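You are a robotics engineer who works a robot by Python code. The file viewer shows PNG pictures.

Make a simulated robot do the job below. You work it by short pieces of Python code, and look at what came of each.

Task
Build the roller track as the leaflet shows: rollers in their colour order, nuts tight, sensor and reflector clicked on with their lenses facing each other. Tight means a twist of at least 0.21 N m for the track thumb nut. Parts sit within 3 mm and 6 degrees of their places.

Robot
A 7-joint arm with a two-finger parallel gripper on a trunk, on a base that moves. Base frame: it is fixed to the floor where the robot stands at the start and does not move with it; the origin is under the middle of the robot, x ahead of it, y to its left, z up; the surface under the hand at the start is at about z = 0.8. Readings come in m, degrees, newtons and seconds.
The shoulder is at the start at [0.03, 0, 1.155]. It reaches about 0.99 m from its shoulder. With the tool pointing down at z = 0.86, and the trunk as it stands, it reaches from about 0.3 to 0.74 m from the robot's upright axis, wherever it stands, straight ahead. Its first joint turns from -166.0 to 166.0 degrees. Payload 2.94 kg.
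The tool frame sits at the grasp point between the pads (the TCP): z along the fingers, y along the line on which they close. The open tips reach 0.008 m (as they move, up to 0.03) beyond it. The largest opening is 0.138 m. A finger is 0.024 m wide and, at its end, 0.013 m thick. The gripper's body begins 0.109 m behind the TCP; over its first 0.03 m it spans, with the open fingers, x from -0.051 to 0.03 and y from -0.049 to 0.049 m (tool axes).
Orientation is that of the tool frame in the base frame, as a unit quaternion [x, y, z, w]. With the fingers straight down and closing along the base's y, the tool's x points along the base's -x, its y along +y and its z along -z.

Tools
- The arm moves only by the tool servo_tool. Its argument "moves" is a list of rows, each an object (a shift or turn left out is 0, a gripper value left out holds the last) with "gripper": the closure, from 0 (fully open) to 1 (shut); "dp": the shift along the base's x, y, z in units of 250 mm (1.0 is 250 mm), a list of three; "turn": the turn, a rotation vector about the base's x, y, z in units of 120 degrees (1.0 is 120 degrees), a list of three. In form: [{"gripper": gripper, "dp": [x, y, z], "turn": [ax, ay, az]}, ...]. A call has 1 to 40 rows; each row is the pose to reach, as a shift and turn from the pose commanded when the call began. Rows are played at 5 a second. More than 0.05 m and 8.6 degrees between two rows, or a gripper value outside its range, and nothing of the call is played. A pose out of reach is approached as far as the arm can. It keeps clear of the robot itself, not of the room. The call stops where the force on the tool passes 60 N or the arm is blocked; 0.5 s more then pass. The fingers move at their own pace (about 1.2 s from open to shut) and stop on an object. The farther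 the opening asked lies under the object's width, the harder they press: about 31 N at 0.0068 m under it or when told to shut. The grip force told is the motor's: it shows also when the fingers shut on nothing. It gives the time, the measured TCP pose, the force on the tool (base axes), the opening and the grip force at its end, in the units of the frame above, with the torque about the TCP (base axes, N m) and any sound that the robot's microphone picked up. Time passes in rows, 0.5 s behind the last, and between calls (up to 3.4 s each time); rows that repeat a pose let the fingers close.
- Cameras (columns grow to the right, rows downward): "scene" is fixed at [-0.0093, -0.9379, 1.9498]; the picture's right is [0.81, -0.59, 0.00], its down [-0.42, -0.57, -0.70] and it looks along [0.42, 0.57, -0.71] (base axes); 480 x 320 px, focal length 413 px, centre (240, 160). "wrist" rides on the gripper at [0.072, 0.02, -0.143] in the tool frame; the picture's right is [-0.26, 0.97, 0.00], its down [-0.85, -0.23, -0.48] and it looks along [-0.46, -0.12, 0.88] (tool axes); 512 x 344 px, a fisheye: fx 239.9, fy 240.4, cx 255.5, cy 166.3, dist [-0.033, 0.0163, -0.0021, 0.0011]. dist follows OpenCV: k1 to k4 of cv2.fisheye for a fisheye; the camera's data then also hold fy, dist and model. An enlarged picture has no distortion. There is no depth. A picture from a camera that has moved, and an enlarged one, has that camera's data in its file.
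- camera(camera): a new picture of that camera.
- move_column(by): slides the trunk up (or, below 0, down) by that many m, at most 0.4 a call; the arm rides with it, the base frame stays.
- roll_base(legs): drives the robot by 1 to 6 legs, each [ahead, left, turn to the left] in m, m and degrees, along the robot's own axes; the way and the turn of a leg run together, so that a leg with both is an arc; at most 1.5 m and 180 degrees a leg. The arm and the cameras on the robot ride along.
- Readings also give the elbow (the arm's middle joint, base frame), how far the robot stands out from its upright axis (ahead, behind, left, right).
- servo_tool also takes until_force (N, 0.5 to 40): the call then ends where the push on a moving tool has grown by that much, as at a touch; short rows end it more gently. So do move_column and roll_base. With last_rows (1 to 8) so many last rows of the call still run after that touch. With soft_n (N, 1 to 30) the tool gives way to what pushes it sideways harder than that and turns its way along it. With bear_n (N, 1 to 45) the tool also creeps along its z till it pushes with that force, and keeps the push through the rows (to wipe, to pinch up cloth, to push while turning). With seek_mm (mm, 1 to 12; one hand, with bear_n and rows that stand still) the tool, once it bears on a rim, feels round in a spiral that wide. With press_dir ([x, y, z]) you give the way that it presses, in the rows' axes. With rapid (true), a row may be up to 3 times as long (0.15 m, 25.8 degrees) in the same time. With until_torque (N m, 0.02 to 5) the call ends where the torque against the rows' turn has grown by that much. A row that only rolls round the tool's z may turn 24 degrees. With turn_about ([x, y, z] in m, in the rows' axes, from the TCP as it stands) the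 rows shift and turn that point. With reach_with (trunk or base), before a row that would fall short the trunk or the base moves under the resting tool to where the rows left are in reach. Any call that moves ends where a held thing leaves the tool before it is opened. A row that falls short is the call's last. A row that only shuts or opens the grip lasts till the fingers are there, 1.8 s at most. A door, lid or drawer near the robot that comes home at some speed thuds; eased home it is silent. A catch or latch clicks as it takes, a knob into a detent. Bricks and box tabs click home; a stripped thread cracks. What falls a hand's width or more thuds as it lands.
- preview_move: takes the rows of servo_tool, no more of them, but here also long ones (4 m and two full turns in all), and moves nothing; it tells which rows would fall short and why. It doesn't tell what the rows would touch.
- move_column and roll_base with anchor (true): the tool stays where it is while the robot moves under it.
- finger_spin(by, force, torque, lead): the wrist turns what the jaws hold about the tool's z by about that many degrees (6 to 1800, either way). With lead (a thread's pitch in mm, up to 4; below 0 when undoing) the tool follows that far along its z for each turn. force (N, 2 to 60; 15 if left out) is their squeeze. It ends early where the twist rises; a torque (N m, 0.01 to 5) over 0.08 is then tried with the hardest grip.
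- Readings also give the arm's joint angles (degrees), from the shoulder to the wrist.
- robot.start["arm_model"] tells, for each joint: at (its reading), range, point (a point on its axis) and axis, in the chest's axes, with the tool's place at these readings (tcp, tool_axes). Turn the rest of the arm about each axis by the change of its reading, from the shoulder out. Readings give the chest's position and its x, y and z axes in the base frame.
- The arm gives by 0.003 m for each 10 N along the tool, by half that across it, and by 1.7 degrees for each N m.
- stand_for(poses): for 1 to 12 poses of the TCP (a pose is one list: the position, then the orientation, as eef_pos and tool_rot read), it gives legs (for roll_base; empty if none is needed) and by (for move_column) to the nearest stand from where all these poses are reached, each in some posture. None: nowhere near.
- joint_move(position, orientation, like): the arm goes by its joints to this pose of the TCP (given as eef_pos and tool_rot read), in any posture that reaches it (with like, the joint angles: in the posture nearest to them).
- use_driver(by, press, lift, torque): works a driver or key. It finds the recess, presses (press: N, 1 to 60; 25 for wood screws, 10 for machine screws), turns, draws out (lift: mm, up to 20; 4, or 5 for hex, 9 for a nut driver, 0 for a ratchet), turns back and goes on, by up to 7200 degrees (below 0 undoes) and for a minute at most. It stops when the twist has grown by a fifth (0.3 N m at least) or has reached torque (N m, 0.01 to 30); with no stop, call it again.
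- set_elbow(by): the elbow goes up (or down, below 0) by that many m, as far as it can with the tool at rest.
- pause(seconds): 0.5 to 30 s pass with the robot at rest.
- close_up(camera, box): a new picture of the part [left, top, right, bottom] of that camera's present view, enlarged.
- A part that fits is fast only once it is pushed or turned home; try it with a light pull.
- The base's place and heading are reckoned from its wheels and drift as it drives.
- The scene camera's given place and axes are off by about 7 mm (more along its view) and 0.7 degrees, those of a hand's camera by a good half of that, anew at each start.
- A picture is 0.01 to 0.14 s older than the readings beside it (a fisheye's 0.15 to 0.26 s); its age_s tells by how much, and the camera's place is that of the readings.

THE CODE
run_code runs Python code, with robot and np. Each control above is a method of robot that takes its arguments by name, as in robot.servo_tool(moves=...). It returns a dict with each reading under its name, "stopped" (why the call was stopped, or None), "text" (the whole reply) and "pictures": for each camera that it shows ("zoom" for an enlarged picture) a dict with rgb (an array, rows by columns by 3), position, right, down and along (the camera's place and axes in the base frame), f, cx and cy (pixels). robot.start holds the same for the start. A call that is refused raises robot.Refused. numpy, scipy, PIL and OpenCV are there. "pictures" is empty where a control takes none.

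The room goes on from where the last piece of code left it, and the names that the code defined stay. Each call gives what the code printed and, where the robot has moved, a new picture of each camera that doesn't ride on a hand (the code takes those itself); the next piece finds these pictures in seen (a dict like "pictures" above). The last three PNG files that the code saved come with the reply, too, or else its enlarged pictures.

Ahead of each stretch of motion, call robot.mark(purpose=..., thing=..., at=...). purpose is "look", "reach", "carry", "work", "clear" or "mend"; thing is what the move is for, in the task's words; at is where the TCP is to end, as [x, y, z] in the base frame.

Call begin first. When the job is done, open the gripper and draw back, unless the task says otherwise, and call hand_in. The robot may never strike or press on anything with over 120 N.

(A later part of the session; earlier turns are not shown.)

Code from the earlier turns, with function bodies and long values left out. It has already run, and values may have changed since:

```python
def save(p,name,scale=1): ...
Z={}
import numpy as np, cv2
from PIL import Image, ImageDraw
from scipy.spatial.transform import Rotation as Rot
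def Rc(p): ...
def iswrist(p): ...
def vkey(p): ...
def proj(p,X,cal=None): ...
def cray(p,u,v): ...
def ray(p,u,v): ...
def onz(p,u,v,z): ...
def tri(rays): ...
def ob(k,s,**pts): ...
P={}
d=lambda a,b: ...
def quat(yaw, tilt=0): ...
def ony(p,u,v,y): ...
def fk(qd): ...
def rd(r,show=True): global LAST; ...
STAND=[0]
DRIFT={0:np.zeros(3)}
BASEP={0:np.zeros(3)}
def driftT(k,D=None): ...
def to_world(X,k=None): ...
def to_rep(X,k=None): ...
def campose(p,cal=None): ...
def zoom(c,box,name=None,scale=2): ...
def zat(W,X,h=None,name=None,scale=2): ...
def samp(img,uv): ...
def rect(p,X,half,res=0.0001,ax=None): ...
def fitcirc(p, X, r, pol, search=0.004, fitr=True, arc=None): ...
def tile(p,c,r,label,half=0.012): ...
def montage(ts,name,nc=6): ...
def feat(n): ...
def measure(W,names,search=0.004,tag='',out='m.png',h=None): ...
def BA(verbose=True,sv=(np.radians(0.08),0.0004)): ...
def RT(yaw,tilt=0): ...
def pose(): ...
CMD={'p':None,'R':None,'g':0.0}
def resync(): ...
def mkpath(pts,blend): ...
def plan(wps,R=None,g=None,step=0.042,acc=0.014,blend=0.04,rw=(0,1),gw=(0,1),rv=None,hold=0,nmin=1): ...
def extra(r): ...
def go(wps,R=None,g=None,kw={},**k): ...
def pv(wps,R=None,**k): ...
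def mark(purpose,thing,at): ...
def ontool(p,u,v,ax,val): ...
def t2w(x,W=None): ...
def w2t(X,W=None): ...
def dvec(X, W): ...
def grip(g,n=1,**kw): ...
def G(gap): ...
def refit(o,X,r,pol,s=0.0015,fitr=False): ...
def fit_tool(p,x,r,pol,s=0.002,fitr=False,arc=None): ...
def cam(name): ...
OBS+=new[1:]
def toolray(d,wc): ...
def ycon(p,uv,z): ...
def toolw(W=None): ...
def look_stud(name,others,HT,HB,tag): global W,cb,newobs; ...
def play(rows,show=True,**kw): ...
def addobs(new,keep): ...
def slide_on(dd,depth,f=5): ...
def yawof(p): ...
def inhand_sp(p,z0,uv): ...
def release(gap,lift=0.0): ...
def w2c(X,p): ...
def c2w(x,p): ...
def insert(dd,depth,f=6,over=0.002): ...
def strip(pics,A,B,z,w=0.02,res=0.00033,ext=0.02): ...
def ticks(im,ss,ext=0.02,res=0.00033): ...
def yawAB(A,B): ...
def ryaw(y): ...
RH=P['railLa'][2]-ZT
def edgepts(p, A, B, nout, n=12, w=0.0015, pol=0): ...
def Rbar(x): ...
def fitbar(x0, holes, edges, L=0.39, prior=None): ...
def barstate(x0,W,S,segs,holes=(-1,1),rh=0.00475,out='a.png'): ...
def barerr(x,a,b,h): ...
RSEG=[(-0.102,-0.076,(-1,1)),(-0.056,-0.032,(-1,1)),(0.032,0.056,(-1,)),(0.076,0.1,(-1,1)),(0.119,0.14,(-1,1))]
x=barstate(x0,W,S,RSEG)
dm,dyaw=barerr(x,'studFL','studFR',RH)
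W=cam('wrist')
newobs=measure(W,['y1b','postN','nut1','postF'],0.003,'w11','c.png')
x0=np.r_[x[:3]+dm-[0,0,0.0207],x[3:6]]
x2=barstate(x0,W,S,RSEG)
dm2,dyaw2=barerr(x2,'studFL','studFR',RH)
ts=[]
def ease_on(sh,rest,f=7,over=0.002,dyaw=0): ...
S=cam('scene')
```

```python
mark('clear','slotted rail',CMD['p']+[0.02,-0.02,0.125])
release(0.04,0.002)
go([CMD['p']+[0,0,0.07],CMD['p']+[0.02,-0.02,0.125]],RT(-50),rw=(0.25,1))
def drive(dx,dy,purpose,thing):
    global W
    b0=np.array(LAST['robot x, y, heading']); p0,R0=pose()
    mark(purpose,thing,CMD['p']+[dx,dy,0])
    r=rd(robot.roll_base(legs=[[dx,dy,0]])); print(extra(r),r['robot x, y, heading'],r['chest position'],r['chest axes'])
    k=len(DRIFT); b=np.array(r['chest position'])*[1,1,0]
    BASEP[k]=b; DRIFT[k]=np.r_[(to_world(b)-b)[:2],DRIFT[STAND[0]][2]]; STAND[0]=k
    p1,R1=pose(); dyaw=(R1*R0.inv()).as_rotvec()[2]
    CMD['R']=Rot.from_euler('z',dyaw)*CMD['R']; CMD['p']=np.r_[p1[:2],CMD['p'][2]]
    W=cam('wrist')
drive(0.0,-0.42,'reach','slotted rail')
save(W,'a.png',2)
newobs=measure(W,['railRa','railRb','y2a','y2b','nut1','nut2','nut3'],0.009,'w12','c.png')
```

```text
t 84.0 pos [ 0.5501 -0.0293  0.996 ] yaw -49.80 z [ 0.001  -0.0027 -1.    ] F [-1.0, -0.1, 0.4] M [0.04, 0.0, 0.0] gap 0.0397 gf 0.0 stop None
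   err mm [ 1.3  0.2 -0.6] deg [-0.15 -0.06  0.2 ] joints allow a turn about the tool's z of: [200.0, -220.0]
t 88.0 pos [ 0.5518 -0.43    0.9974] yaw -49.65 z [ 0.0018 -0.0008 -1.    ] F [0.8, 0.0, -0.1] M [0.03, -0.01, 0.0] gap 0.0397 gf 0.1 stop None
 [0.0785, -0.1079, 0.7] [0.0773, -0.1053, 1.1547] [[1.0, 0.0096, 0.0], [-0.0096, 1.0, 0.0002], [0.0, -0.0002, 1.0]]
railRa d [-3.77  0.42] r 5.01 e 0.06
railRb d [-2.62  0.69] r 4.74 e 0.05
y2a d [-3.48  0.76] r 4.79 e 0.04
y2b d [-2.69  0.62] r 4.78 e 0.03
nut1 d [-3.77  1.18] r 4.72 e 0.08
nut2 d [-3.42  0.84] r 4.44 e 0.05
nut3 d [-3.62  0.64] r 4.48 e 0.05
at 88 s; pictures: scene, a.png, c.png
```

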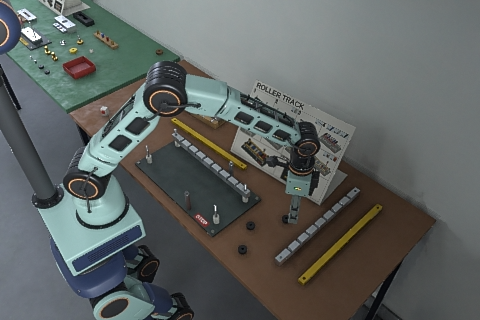

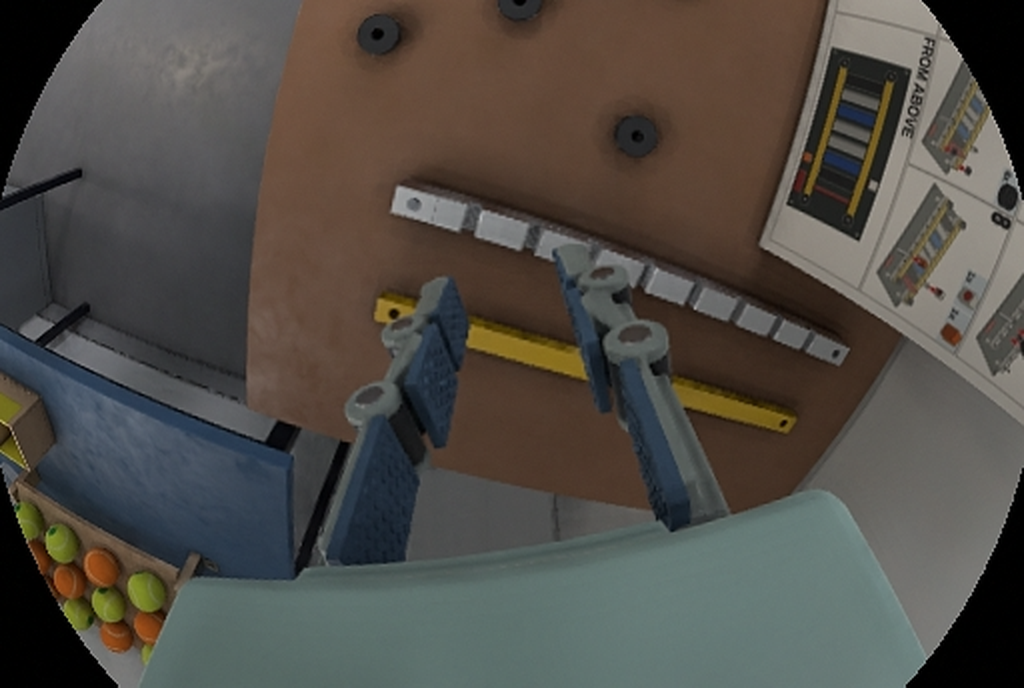

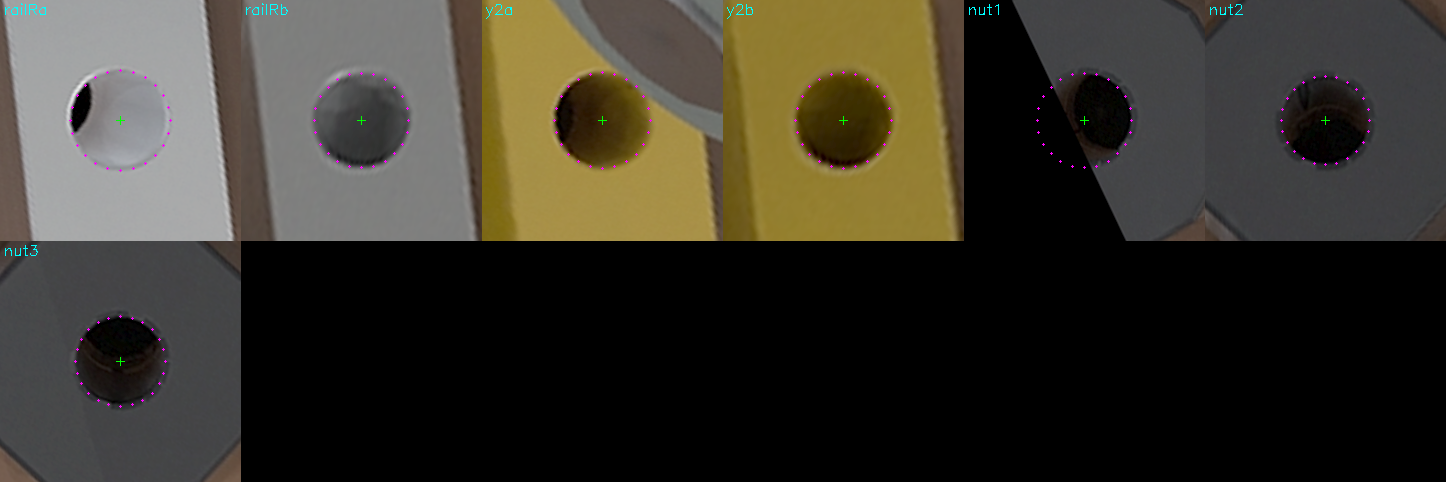

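```python
addobs(newobs,['railRa','railRb','y2a','y2b','nut2','nut3']); print({k:np.round(DRIFT[k]*[1e3,1e3,57.3],2).tolist() for k in DRIFT})
ZT=P['sp1'][2]-0.030
C=(P['railRa']+P['railRb'])/2; Rn=RT(ryaw(yawAB(P['railRa'],P['railRb'])))
print('cmd vs true',to_world(CMD['p'])-toolw(W)[0], 'yaw',yawof(W),np.degrees((CMD['R']*RT(0).inv()).as_rotvec()))
tg=to_rep(np.r_[C[:2],ZT+0.0355]); print(tg,ZT)
wps=[tg+[0,0,0.10],tg]
r=pv(wps,Rn,rw=(0,0.75),blend=0.07)
if 'every row' in r['text'] and np.linalg.norm(DRIFT[2][:2])<0.012:
    mark('reach','slotted rail',tg)
    rows=plan(wps,Rn,rw=(0,0.75),blend=0.07)
    rows+=[dict(rows[-1],gripper=G(0.008))]*2
    play(rows); print(LAST['joint angles'])
    W=cam('wrist'); save(W,'b.png',2)
    S=cam('scene'); nS=measure(S,['railRa','railRb'],0.003,'s2','a.png')
```

```text
wrist [-0.2234  0.0224  0.277 ] [-0.35   -0.6694 -1.3307] view [-0.0296  0.0688  0.0051] [ 0.0377 -0.0056 -0.3053]
{0: [0.0, -0.0, 0.0], 1: [-1.79, -0.26, 0.22], 2: [3.84, -0.55, 0.19]}
cmd vs true [0.0003 0.0003 0.0006] yaw -49.43411627719848 [  0.      -0.     -49.8478]
[ 0.6862 -0.4332  0.8329] 0.7973886601174217
every row is in reach
t 91.8 pos [ 0.6872 -0.4315  0.832 ] yaw 7.00 z [ 0.0018  0.0041 -1.    ] F [0.3, 0.6, -0.3] M [0.01, 0.0, -0.03] gap 0.0198 gf 30.6 stop None
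   err mm [ 1.   1.7 -0.9] deg [ 0.24 -0.1   0.21] mean force: [-0.08, -0.55, -0.18] | joints allow a turn about the tool's z of: [220.0, -160.0]
[36.3, 69.3, 14.4, 52.3, -15.3, 60.0, -29.8]
railRa d [-0.07 -0.01] r 4.72 e 0.08
railRb d [-0.07  0.34] r 4.72 e 0.03
at 92 s; pictures: scene, b.png, a.png
```

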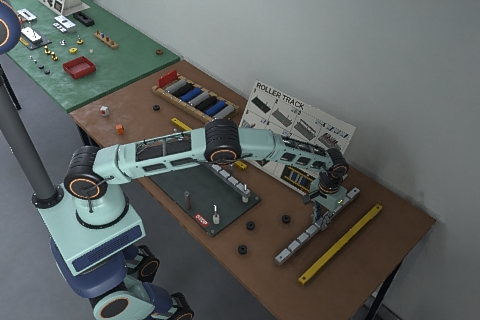

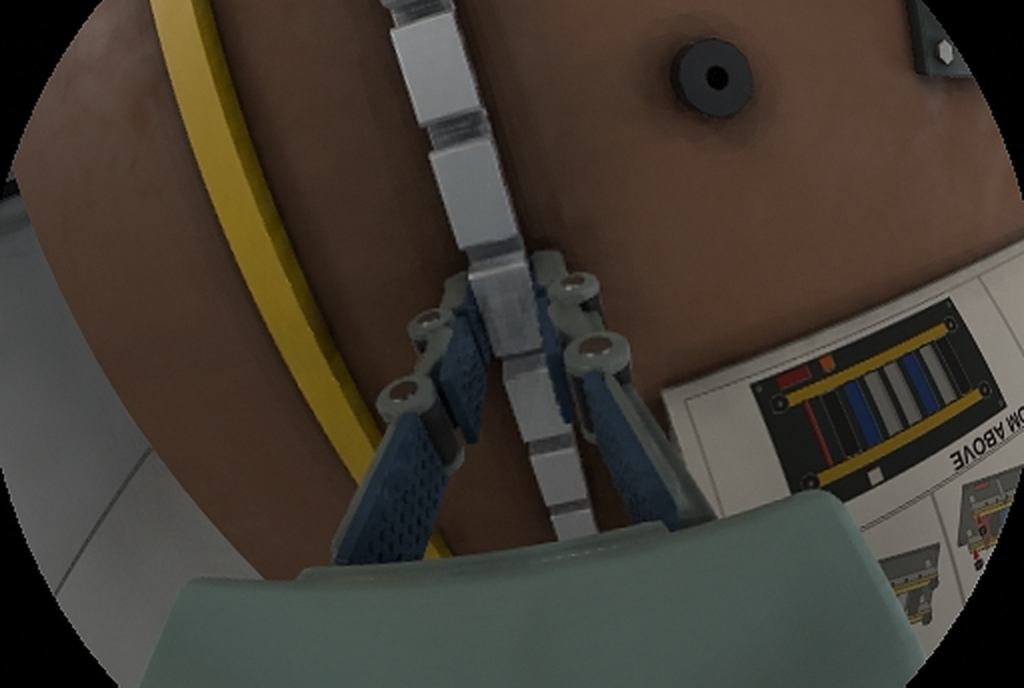

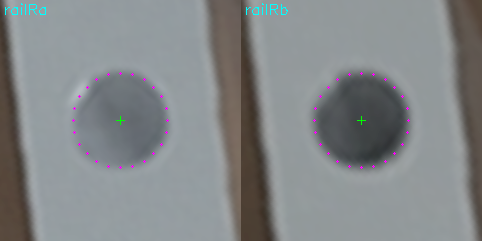

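```python
A=onz(nS[0][0],nS[0][2],nS[0][3],P['railRa'][2]); B=onz(nS[1][0],nS[1][2],nS[1][3],P['railRa'][2])
pc=to_world(CMD['p']); Rw=Rot.from_matrix(driftT(STAND[0])[0])*CMD['R']
HC=Rw.inv().apply((A+B)/2-pc); dy=yawAB(A,B)-yawAB(P['railRa'],P['railRb']); print('rail top centre in tool',HC,dy)
RH=0.0255
Cs=(P['studNL']+P['studNR'])/2; Rn=RT(ryaw(yawAB(P['studNL'],P['studNR']))-dy)
tg=to_rep(Cs+[0,0,0.007+RH])-Rn.apply(HC); print(tg)
wps=[CMD['p']+[-0.01,0,0.14],[0.46,-0.2,0.975],tg+[0,0.0,0.035],tg]
kw_=dict(rw=(0.14,0.72),blend=0.06,step=0.036,acc=0.01)
r=pv(wps,Rn,**kw_)
if 'every row' in r['text']:
    mark('carry','slotted rail',tg-[0,0,0.063])
    go(wps,Rn,**kw_); print(LAST['joint angles'])
    W=cam('wrist'); save(W,'b.png',2)
    S=cam('scene'); zoom('scene',[125,125,245,215],'c.png',2)
    newobs=measure(W,['y1b','postN','postF','studFR','boltFR','nut1','nut2','nut3','studFL','boltNR'],0.003,'w13','a.png')
```

```text
rail top centre in tool [0.     0.0002 0.0098] 0.05089625421266053
[ 0.392  -0.0227  0.9359]
every row is in reach
t 97.8 pos [ 0.3922 -0.022   0.935 ] yaw -83.11 z [-0.0013 -0.0015 -1.    ] F [-0.9, 0.0, -5.0] M [-0.01, -0.03, 0.01] gap 0.0198 gf 30.7 stop None
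   err mm [ 0.2  0.7 -0.9] deg [-0.09  0.08  0.2 ] joints allow a turn about the tool's z of: [140.0, -330.0]
[-6.5, 11.1, 9.7, 141.0, -4.1, 28.1, 103.2]
y1b d [0.64 2.94] r 4.74 e 0.02
postN d [0.73 3.48] r 2.63 e 0.06
postF d [0.78 3.14] r 2.98 e 0.06
studFR d [0.58 3.33] r 3.07 e 0.10
boltFR d [0.13 3.3 ] r 5.90 e 0.09
nut1 d [2.79 1.62] r 4.67 e 0.15
nut2 d [ 2.08 -1.81] r 4.54 e 0.12
nut3 d [ 1.57 -1.3 ] r 4.62 e 0.14
studFL d [-2.87 -3.02] r 3.04 e 0.01
boltNR d [0.9 3.7] r 5.05 e 0.17
at 98 s; pictures: scene, b.png, c.png, a.png
```

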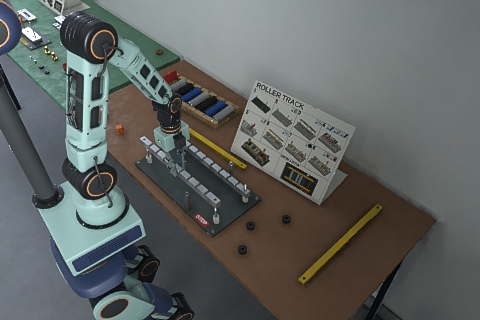

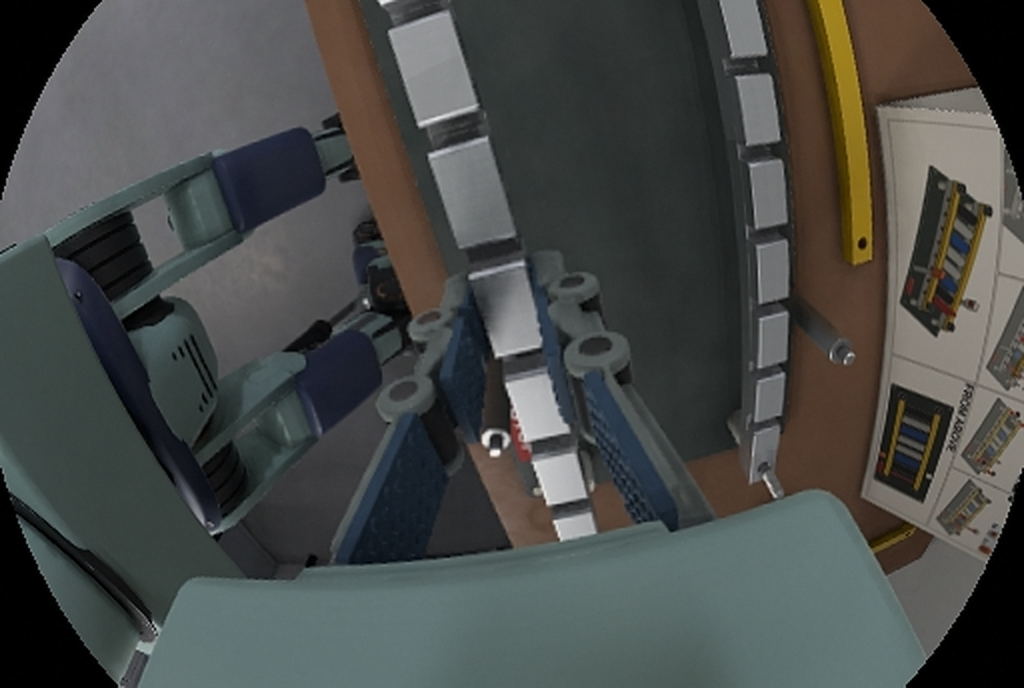

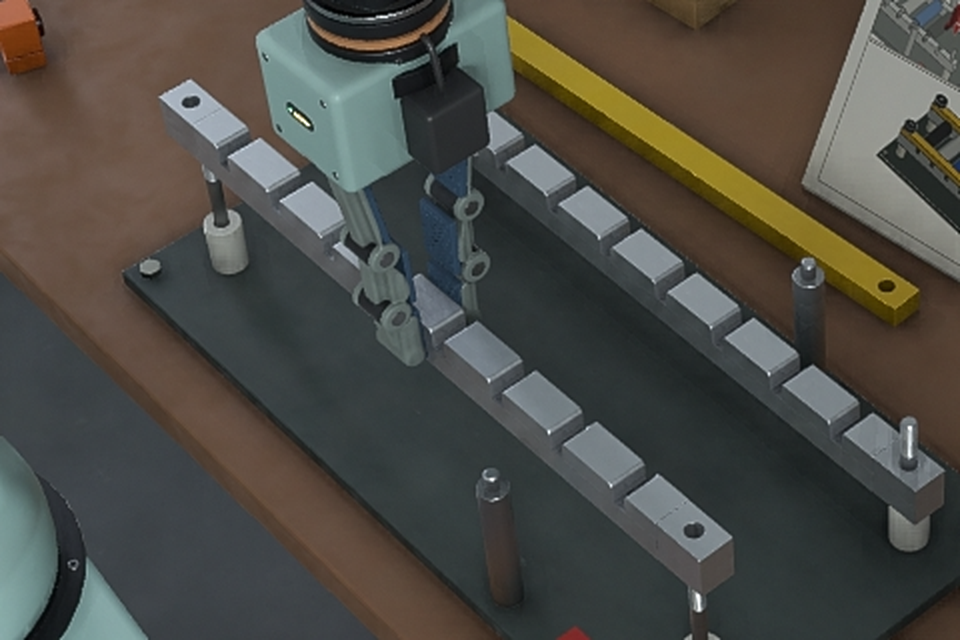

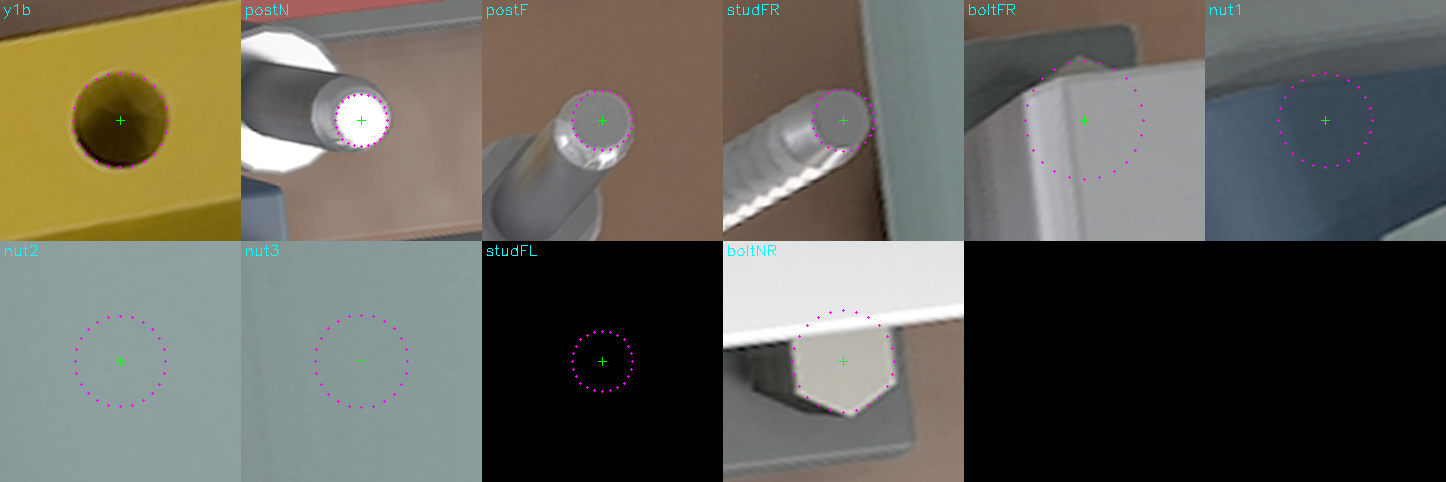

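```python
addobs(newobs,['y1b','postN','postF','studFR']); print({k:np.round(DRIFT[k]*[1e3,1e3,57.3],2).tolist() for k in DRIFT})
x0=np.r_[t2w(HC,W),np.radians(yawAB(P['studNL'],P['studNR'])),0,0]
x=barstate(x0,W,S,RSEG); print(x0[:3])
dm,dyaw=barerr(x,'studNL','studNR',RH)
print('true-cmd',(toolw(W)[0]-to_world(CMD['p']))*1e3)
```

```text
wrist [-0.2237  0.0052  0.297 ] [-0.2137 -0.4775 -1.2024] view [-0.0383  0.0118 -0.0041] [-0.0373 -0.8223  0.1201]
{0: [0.0, -0.0, 0.0], 1: [-1.59, -0.22, 0.21], 2: [3.41, -3.03, 0.26]}
n edge 50 hole res [ 0.   0.4  0.5 -0.  -0.5 -0.4] edge rms 1.18 wscale -0.014 sd [0.04 0.16 0.18] [0.02  0.036 0.3  ]
centre [ 0.3944 -0.0239  0.9264] yaw -82.709 pitch 0.146 roll 0.012
[ 0.3943 -0.0239  0.925 ]
studNL [ 2.93  1.83 -8.06] studNR [ 0.39  1.11 -7.01] dyaw -0.384
true-cmd [-0.9067  0.369  -1.1526]
at 98 s; pictures: a.png
```

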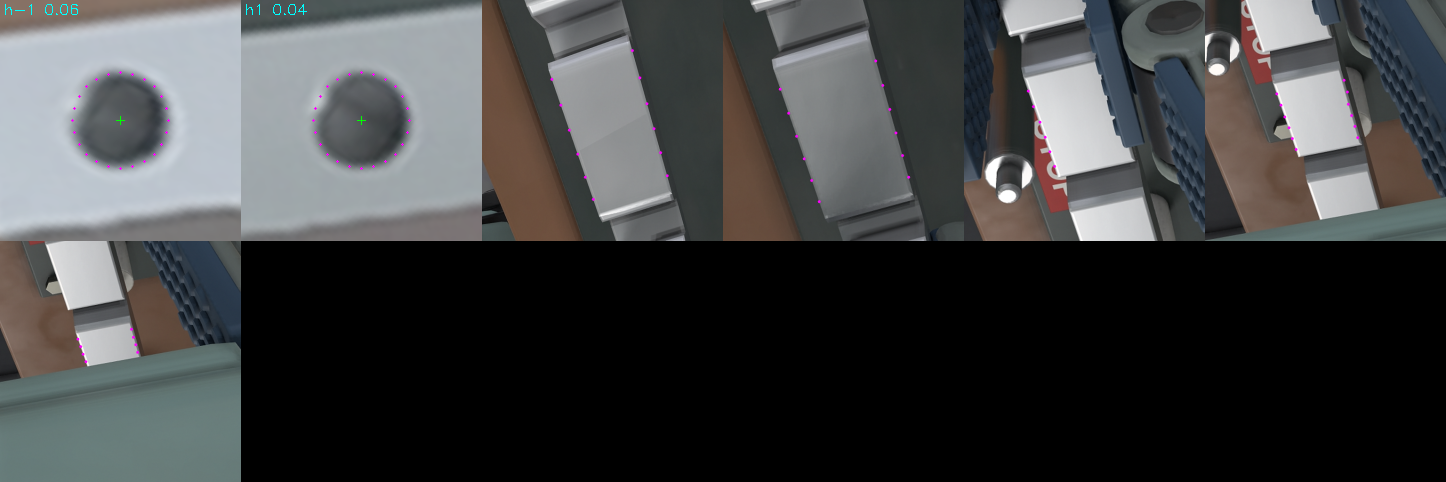

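```python
def plateframe():
    c=np.mean([P[n] for n in ['studNL','studNR','studFL','studFR']],0)
    ev=(P['studNL']+P['studFL']-P['studNR']-P['studFR']); ev[2]=0; ev/=np.linalg.norm(ev); eu=np.array([ev[1],-ev[0],0])
    return c,eu,ev
c0,eu,ev=plateframe()
for n in ['studNL','studNR','studFL','studFR','postN','postF','boltNL','boltNR','boltFL','boltFR']: print(n,np.round(np.array([(P[n]-c0)@eu,(P[n]-c0)@ev,P[n][2]-c0[2]])*1e3,2))
def edge_report(x,W,segs):
    R=Rbar(x)
    for (a,b,sides) in segs:
        p=zat(W,x[:3]+R@[(a+b)/2,0,0],35); out=[]
        for s_ in sides:
            uv=edgepts(p,x[:3]+R@[a,s_*0.01,0],x[:3]+R@[b,s_*0.01,0],R[:,1]*s_,6,0.0012,-1)
            ys=[]
            for q in uv:
                o,d=ray(p,*q); o=(o-x[:3])@R; d=d@R; ys.append((o-d*o[2]/d[2])[1]*1e3)
            out.append(np.round(ys,2))
        print(a,b,*out)
edge_report(x,W,RSEG)
```

```text
studNL [-66.98 195.32  -0.  ]
studNR [ -67.01 -195.08    0.05]
studFL [ 66.98 195.03  -0.03]
studFR [  67.01 -195.27   -0.02]
postN [-100.13  -88.17    5.62]
postF [100.24 -88.32   5.62]
boltNL [-102.83  218.29  -82.35]
boltNR [-103.2  -218.26  -82.34]
boltFL [103.35 217.95 -82.36]
boltFR [ 103.08 -218.42  -82.36]
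-0.102 -0.076 [-9.95 -9.95 -9.95 -9.94 -9.94 -9.93] [9.98 9.98 9.98 9.99 9.99 9.99]
-0.056 -0.032 [-9.93 -9.93 -9.93 -9.91 -9.92 -9.91] [10.01 10.02 10.02 10.02 10.04 10.04]
0.032 0.056 [ -9.9   -9.88 -11.05  -9.6   -9.65  -9.72]
0.076 0.1 [-9.82 -9.82 -9.85 -9.71 -9.83 -9.82] [9.38 9.38 9.38 9.38 9.38 9.39]
0.119 0.14 [-9.81 -9.81 -9.8  -9.8 ] [9.44 9.45 9.45 9.46]
at 98 s; pictures: 308_zoom.png, 309_zoom.png, 310_zoom.png
```

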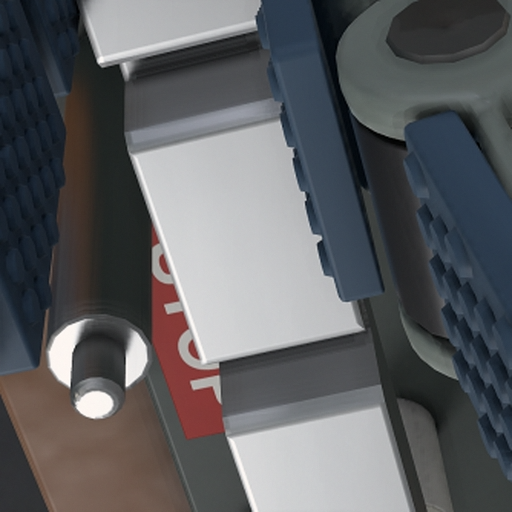

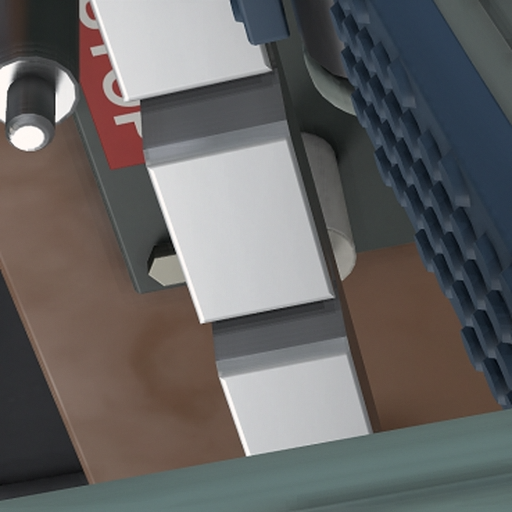

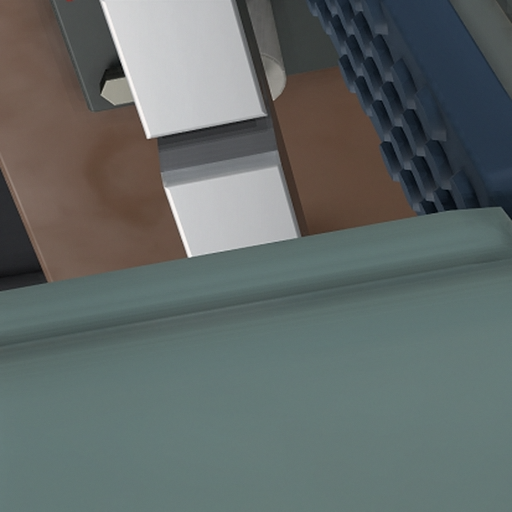

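```python
RSEG=[(-0.102,-0.076,(-1,1)),(-0.056,-0.032,(-1,1)),(0.076,0.1,(-1,)),(0.119,0.14,(-1,))]
x=barstate(x0,W,S,RSEG)
dm,dyaw=barerr(x,'studNL','studNR',RH)
def start_on(dm,dyaw,depth,f=7):
    dd=driftT(STAND[0])[0].T@dm; xy=CMD['p'][:2]+dd[:2]; R0=CMD['R']; z0=CMD['p'][2]+dd[2]
    zs=[min(0,dd[2]+0.005),dd[2]+0.002,dd[2]-depth/2,dd[2]-depth]
    rows=[{'dp':[dd[0]/0.25,dd[1]/0.25,z/0.25],'turn':[0,0,dyaw/120],'gripper':CMD['g']} for z in zs]
    r=play(rows,until_force=f); CMD['p'][:2]=xy; CMD['R']=Rot.from_euler('z',dyaw,degrees=True)*R0
    print('went in %.4f'%(z0-pose()[0][2])); return r
if np.linalg.norm(dm[:2])<0.004 and abs(dyaw)<0.6:
    r=start_on(dm,dyaw,0.017)
    W=cam('wrist'); S=cam('scene')
    newobs=measure(W,['y1b','postN','postF','studFR'],0.003,'w14','b.png')
```

```text
n edge 34 hole res [-0.  -0.1 -0.2  0.1  0.1  0.1] edge rms 0.11 wscale -0.005 sd [0.04 0.14 0.16] [0.019 0.035 0.3  ]
centre [ 0.3944 -0.0238  0.9263] yaw -82.674 pitch 0.162 roll 0.003
studNL [ 3.02  1.76 -8.02] studNR [ 0.24  1.01 -6.86] dyaw -0.419
t 99.3 pos [ 0.3942 -0.0201  0.9094] yaw -83.35 z [ 0.0015 -0.0013 -1.    ] F [0.4, -1.0, -4.6] M [-0.01, -0.01, -0.04] gap 0.0198 gf 30.8 stop None
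   err mm [ 0.5  1.2 -2. ] deg [-0.08 -0.09  0.37] joints allow a turn about the tool's z of: [140.0, -340.0]
went in 0.0190
y1b d [-1.26  0.2 ] r 4.73 e 0.03
postN d [0.38 1.64] r 2.63 e 0.06
postF d [-1.36  1.01] r 2.96 e 0.06
studFR d [0.12 0.62] r 3.07 e 0.14
at 99 s; pictures: scene, a.png, b.png
```

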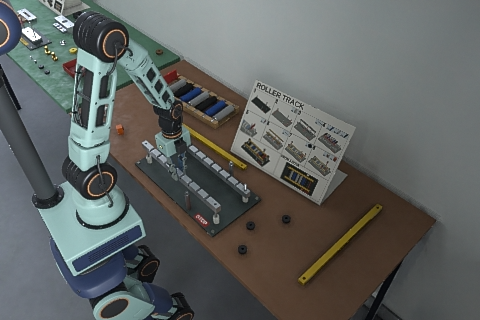

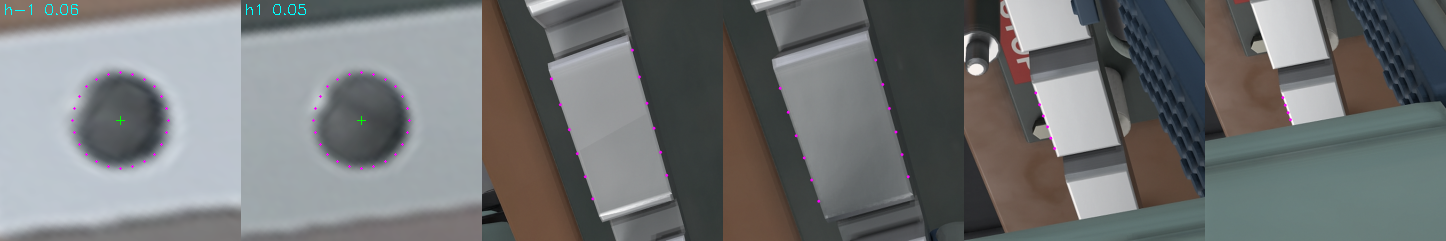

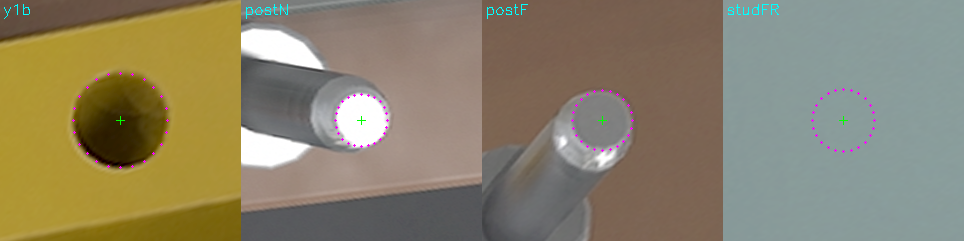

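```python
addobs(newobs,['y1b','postN','postF'])
x0=np.r_[x[:3]+dm-[0,0,0.017],x[3]+np.radians(dyaw),x[4:6]]
x2=barstate(x0,W,S,RSEG); print(x0[:3])
dm2,dyaw2=barerr(x2,'studNL','studNR',RH)
def finish_on(dm2,dyaw2,rest,f=7,over=0.002):
    sh=driftT(STAND[0])[0].T@dm2; z0=CMD['p'][2]; xy=CMD['p'][:2]+sh[:2]; R0=CMD['R']
    zs=[-0.001]+list(np.linspace(-0.001,-rest-over,int(np.ceil((rest)/0.02))+1)[1:])
    rows=[{'dp':[sh[0]/0.25,sh[1]/0.25,z/0.25],'turn':[0,0,dyaw2/120],'gripper':CMD['g']} for z in zs]
    r=play(rows,until_force=f); CMD['p'][:2]=xy; CMD['R']=Rot.from_euler('z',dyaw2,degrees=True)*R0
    print('went %.4f of %.4f'%(z0-pose()[0][2],rest)); return r
if np.linalg.norm(dm2[:2])<0.0015 and abs(dyaw2)<0.3:
    finish_on(dm2,dyaw2,0.0563-dm2[2])
    S=cam('scene'); zoom('scene',[130,130,265,220],'c.png',3)
```

```text
wrist [-0.227   0.0119  0.2993] [-0.2308 -0.4812 -1.2114] view [-0.0414 -0.0316  0.0921] [-0.2164  0.04    1.0989]
n edge 35 hole res [-0.3 -0.5 -0.6  0.3  0.4  0.4] edge rms 0.29 wscale 0.009 sd [0.04 0.16 0.18] [0.02  0.038 0.3  ]
centre [ 0.3967 -0.0217  0.9005] yaw -83.078 pitch 0.366 roll -0.006
[ 0.396  -0.0224  0.9019]
studNL [-0.64 -0.63 17.03] studNR [-0.7  -1.05 19.58] dyaw -0.016
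t 101.9 pos [ 0.3936 -0.0204  0.8724] yaw -83.35 z [ 0.0015 -0.0013 -1.    ] F [-0.7, -0.3, -3.2] M [0.01, 0.01, 0.1] gap 0.0198 gf 30.6 stop stopped in row 3: the force on the tool changed by as much as was asked; the commanded pose now lies on the row's line, as far along as the tool got
    joints allow a turn about the tool's z of: [140.0, -340.0] | 
went 0.0390 of 0.0380
at 102 s; pictures: scene, a.png, c.png
```

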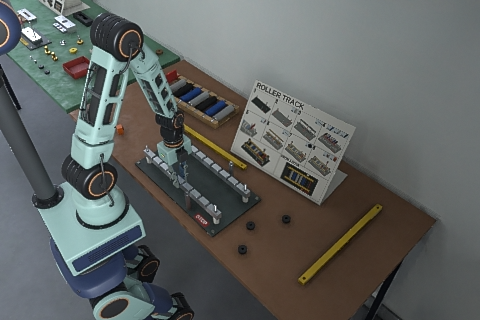

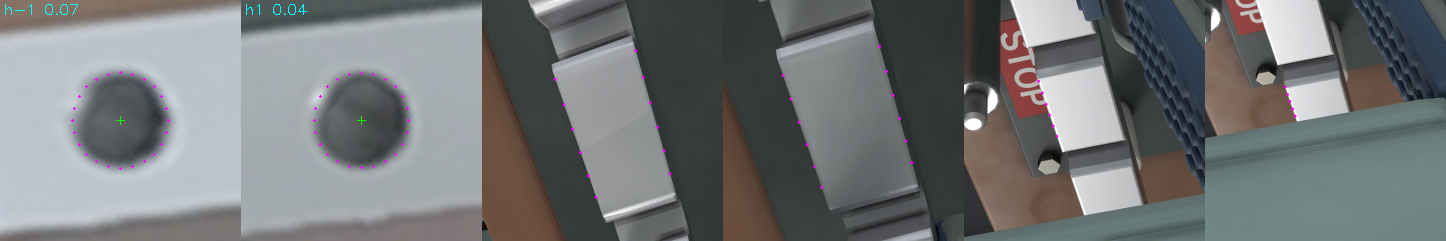

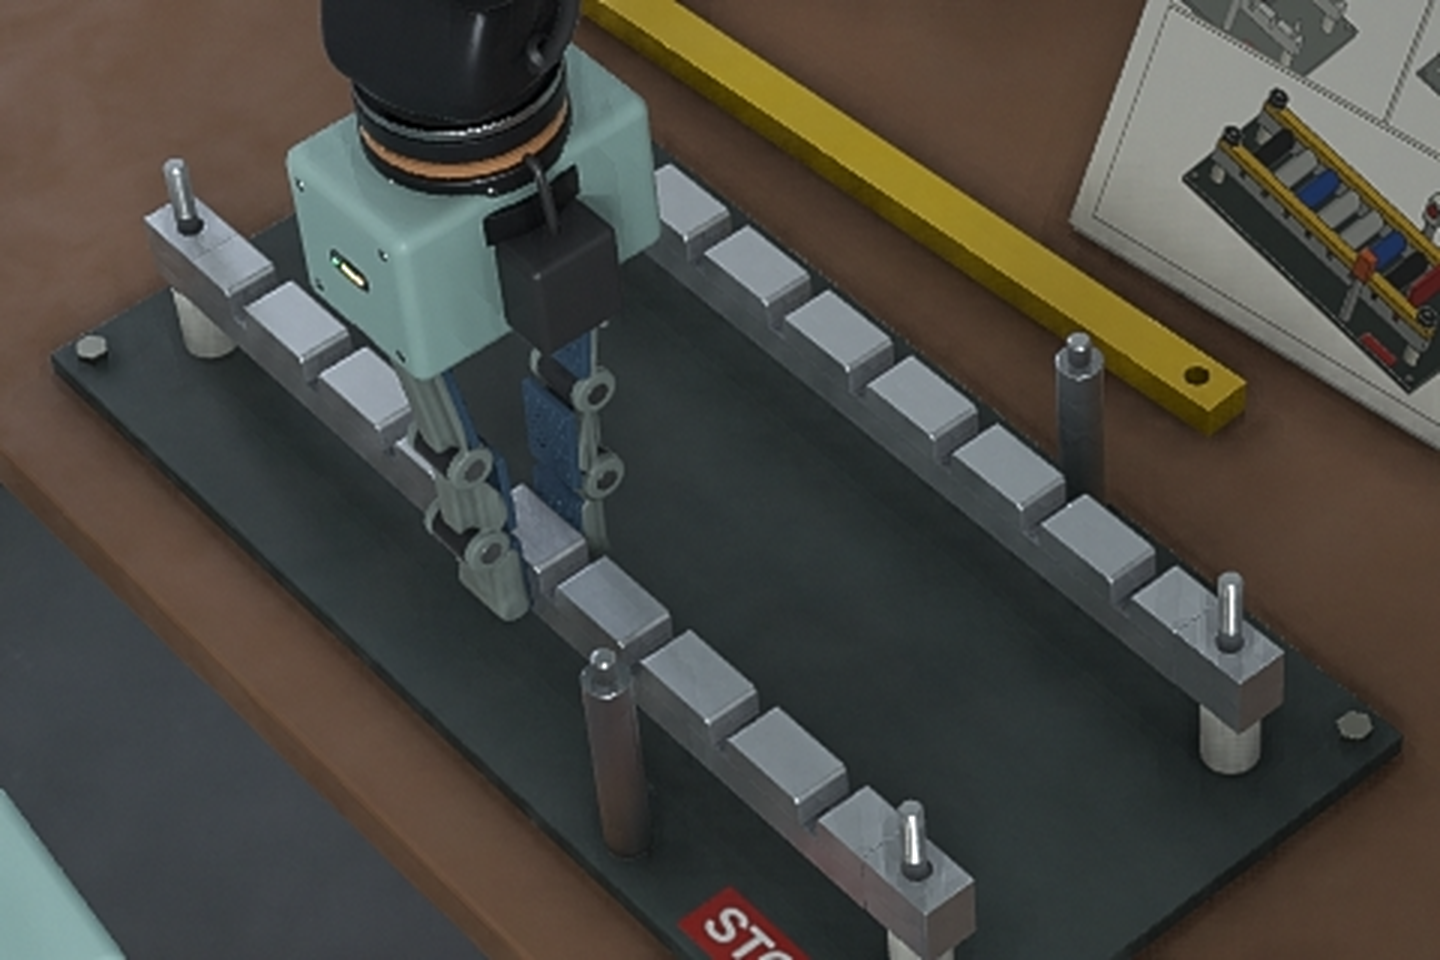

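```python
print(P['trayNR'],P['trayFR'],yawAB(P['trayNR'],P['trayFR']),np.linalg.norm(P['trayNR']-P['trayFR']))
def topview(pics,O,yaw,a0,a1,b0,b1,z,res=0.00033,gam=0.7):
    # columns: b (to the left of heading) decreasing; rows: a (along heading) decreasing
    e=np.array([np.cos(np.radians(yaw)),np.sin(np.radians(yaw)),0]); n=np.array([-e[1],e[0],0])
    b,a=np.meshgrid(np.arange(b1,b0,-res),np.arange(a1,a0,-res)); X=np.r_[O[:2],z]+a[...,None]*e+b[...,None]*n
    out=np.zeros(a.shape+(3,),np.uint8)
    for p in pics:
        uv=proj(p,X).astype(np.float32)-0.5; h,wd=p['rgb'].shape[:2]
        m=(uv[...,0]>1)&(uv[...,0]<wd-2)&(uv[...,1]>1)&(uv[...,1]<h-2)
        im=cv2.remap(p['rgb'],uv[...,0],uv[...,1],cv2.INTER_CUBIC); out[m]=im[m]
    out=np.clip(255*(out/255.)**gam,0,255).astype(np.uint8)
    for bb in np.arange(np.ceil(b0/0.01),b1/0.01)*0.01:
        xx=int(round((b1-bb)/res)); big=abs(round(bb/0.05)*0.05-bb)<1e-6
        cv2.line(out,(xx,0),(xx,14 if big else 6),(0,255,255),1)
        if big: cv2.putText(out,'%d'%round(bb*1e3),(xx+2,26),cv2.FONT_HERSHEY_SIMPLEX,0.4,(0,255,255),1)
    for aa in np.arange(np.ceil(a0/0.01),a1/0.01)*0.01:
        yy=int(round((a1-aa)/res)); big=abs(round(aa/0.05)*0.05-aa)<1e-6
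        cv2.line(out,(0,yy),(14 if big else 6,yy),(0,255,255),1)
        if big: cv2.putText(out,'%d'%round(aa*1e3),(16,yy+4),cv2.FONT_HERSHEY_SIMPLEX,0.4,(0,255,255),1)
    return out
ty=yawAB(P['trayNR'],P['trayFR'])
w1=[o[0] for o in OBS if o[4]=='w1']
Image.fromarray(topview([Z['b'],Z['c']],P['trayNR'],ty,-0.02,0.18,-0.02,0.42,P['trayNR'][2])).save('a.png')
Image.fromarray(topview([Z['w0b']],P['trayNR'],ty,-0.02,0.18,-0.02,0.42,P['trayNR'][2])).save('b.png')
```

```text
[0.6892 0.1889 0.8238] [0.8398 0.2221 0.8238] 12.440547544523033 0.15416361110849744
at 102 s; pictures: a.png, b.png
```

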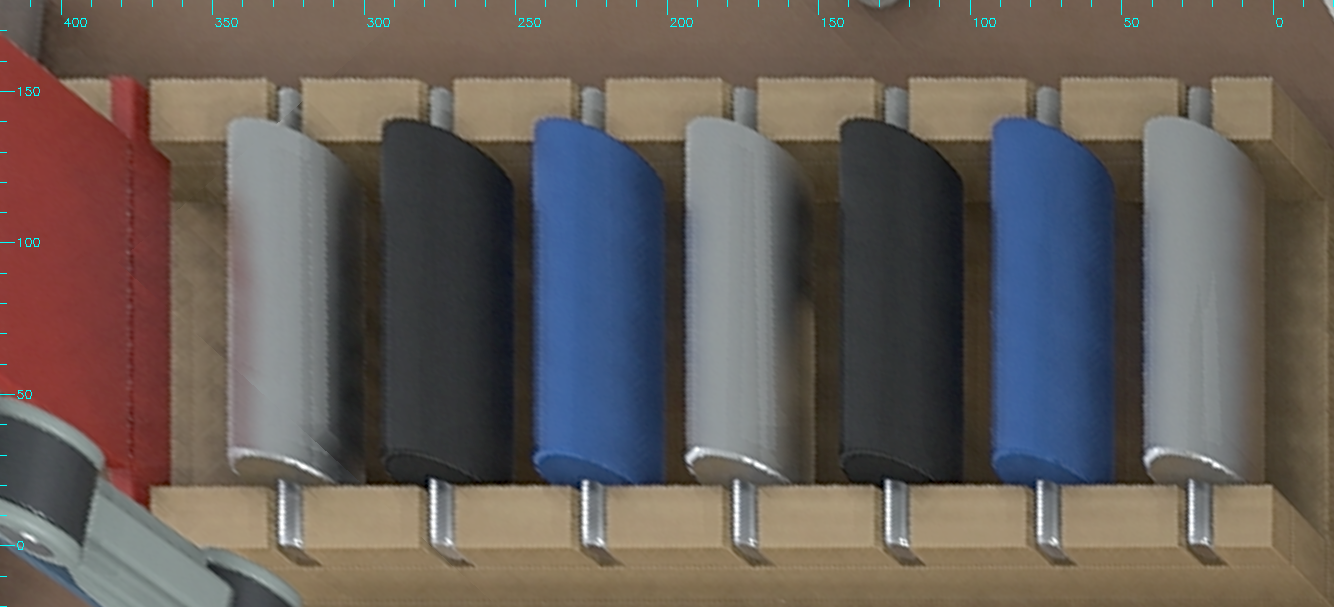

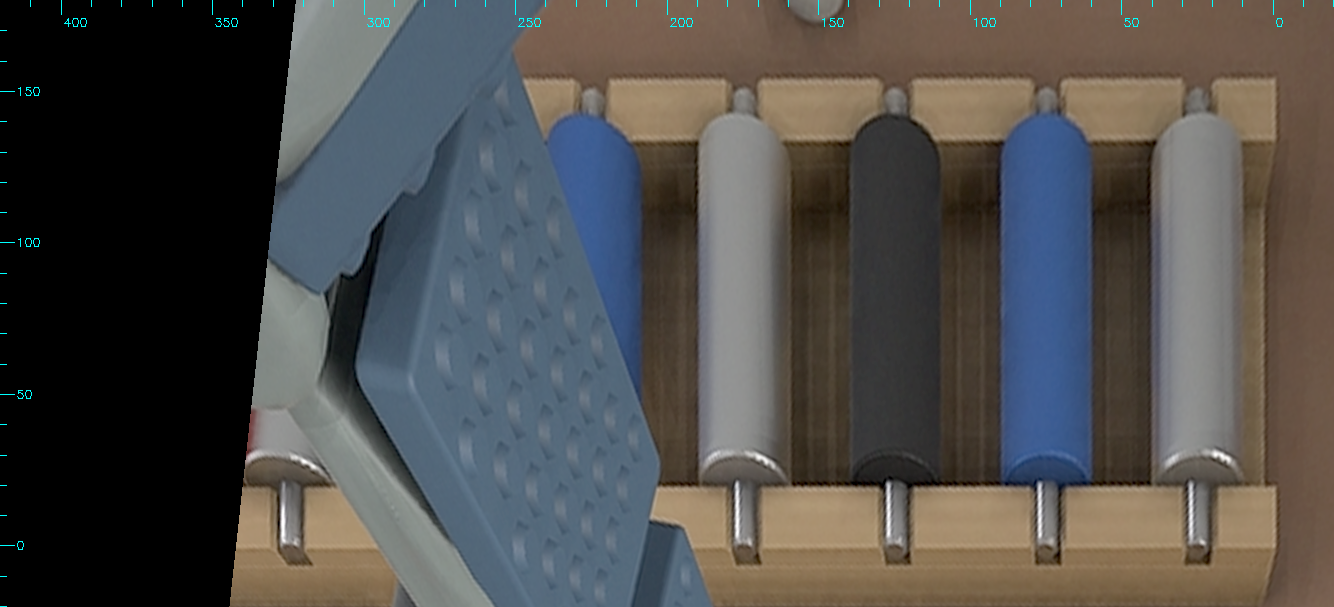

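```python
mark('clear','slotted rail',CMD['p']+[0.06,0.0,0.135])
release(0.038)
go([CMD['p']+[0,0,0.08],CMD['p']+[0.07,0.0,0.135]],RT(-35),rw=(0.2,1))
drive(0.0,0.35,'reach','black roller')
save(W,'a.png',2)
newobs=measure(W,['nut0','y1a','y1b','studFL','boltFL','postF','studFR'],0.009,'w15','c.png')
```

```text
t 105.2 pos [ 0.4629 -0.0231  1.0065] yaw -34.44 z [-0.0038  0.0012 -1.    ] F [0.1, -0.7, -0.5] M [0.03, 0.06, -0.01] gap 0.0378 gf 0.0 stop None
   err mm [-0.1 -1.  -0.9] deg [0.07 0.22 0.56] joints allow a turn about the tool's z of: [120.0, -280.0]
t 108.9 pos [0.4597 0.329  1.0062] yaw -34.44 z [-0.0025 -0.0013 -1.    ] F [-0.7, 0.2, 0.4] M [0.02, 0.02, 0.01] gap 0.0378 gf 0.1 stop None
 [0.0747, 0.2423, 0.8] [0.0734, 0.2463, 1.1536] [[0.9999, 0.0126, 0.0], [-0.0126, 0.9999, 0.0003], [0.0, -0.0003, 1.0]]
nut0 d [ 0.88 -1.68] r 4.37 e 0.04
y1a d [ 0.78 -2.1 ] r 5.34 e 0.08
y1b d [ 0.74 -2.08] r 4.76 e 0.04
studFL d [-6.85 -0.54] r 2.66 e 0.10
boltFL d [ 0.85 -2.19] r 5.40 e 0.14
postF d [-4.44  4.97] r 3.16 e 0.14
studFR d [1.52 6.99] r 2.66 e 0.19
at 109 s; pictures: scene, a.png, c.png
```

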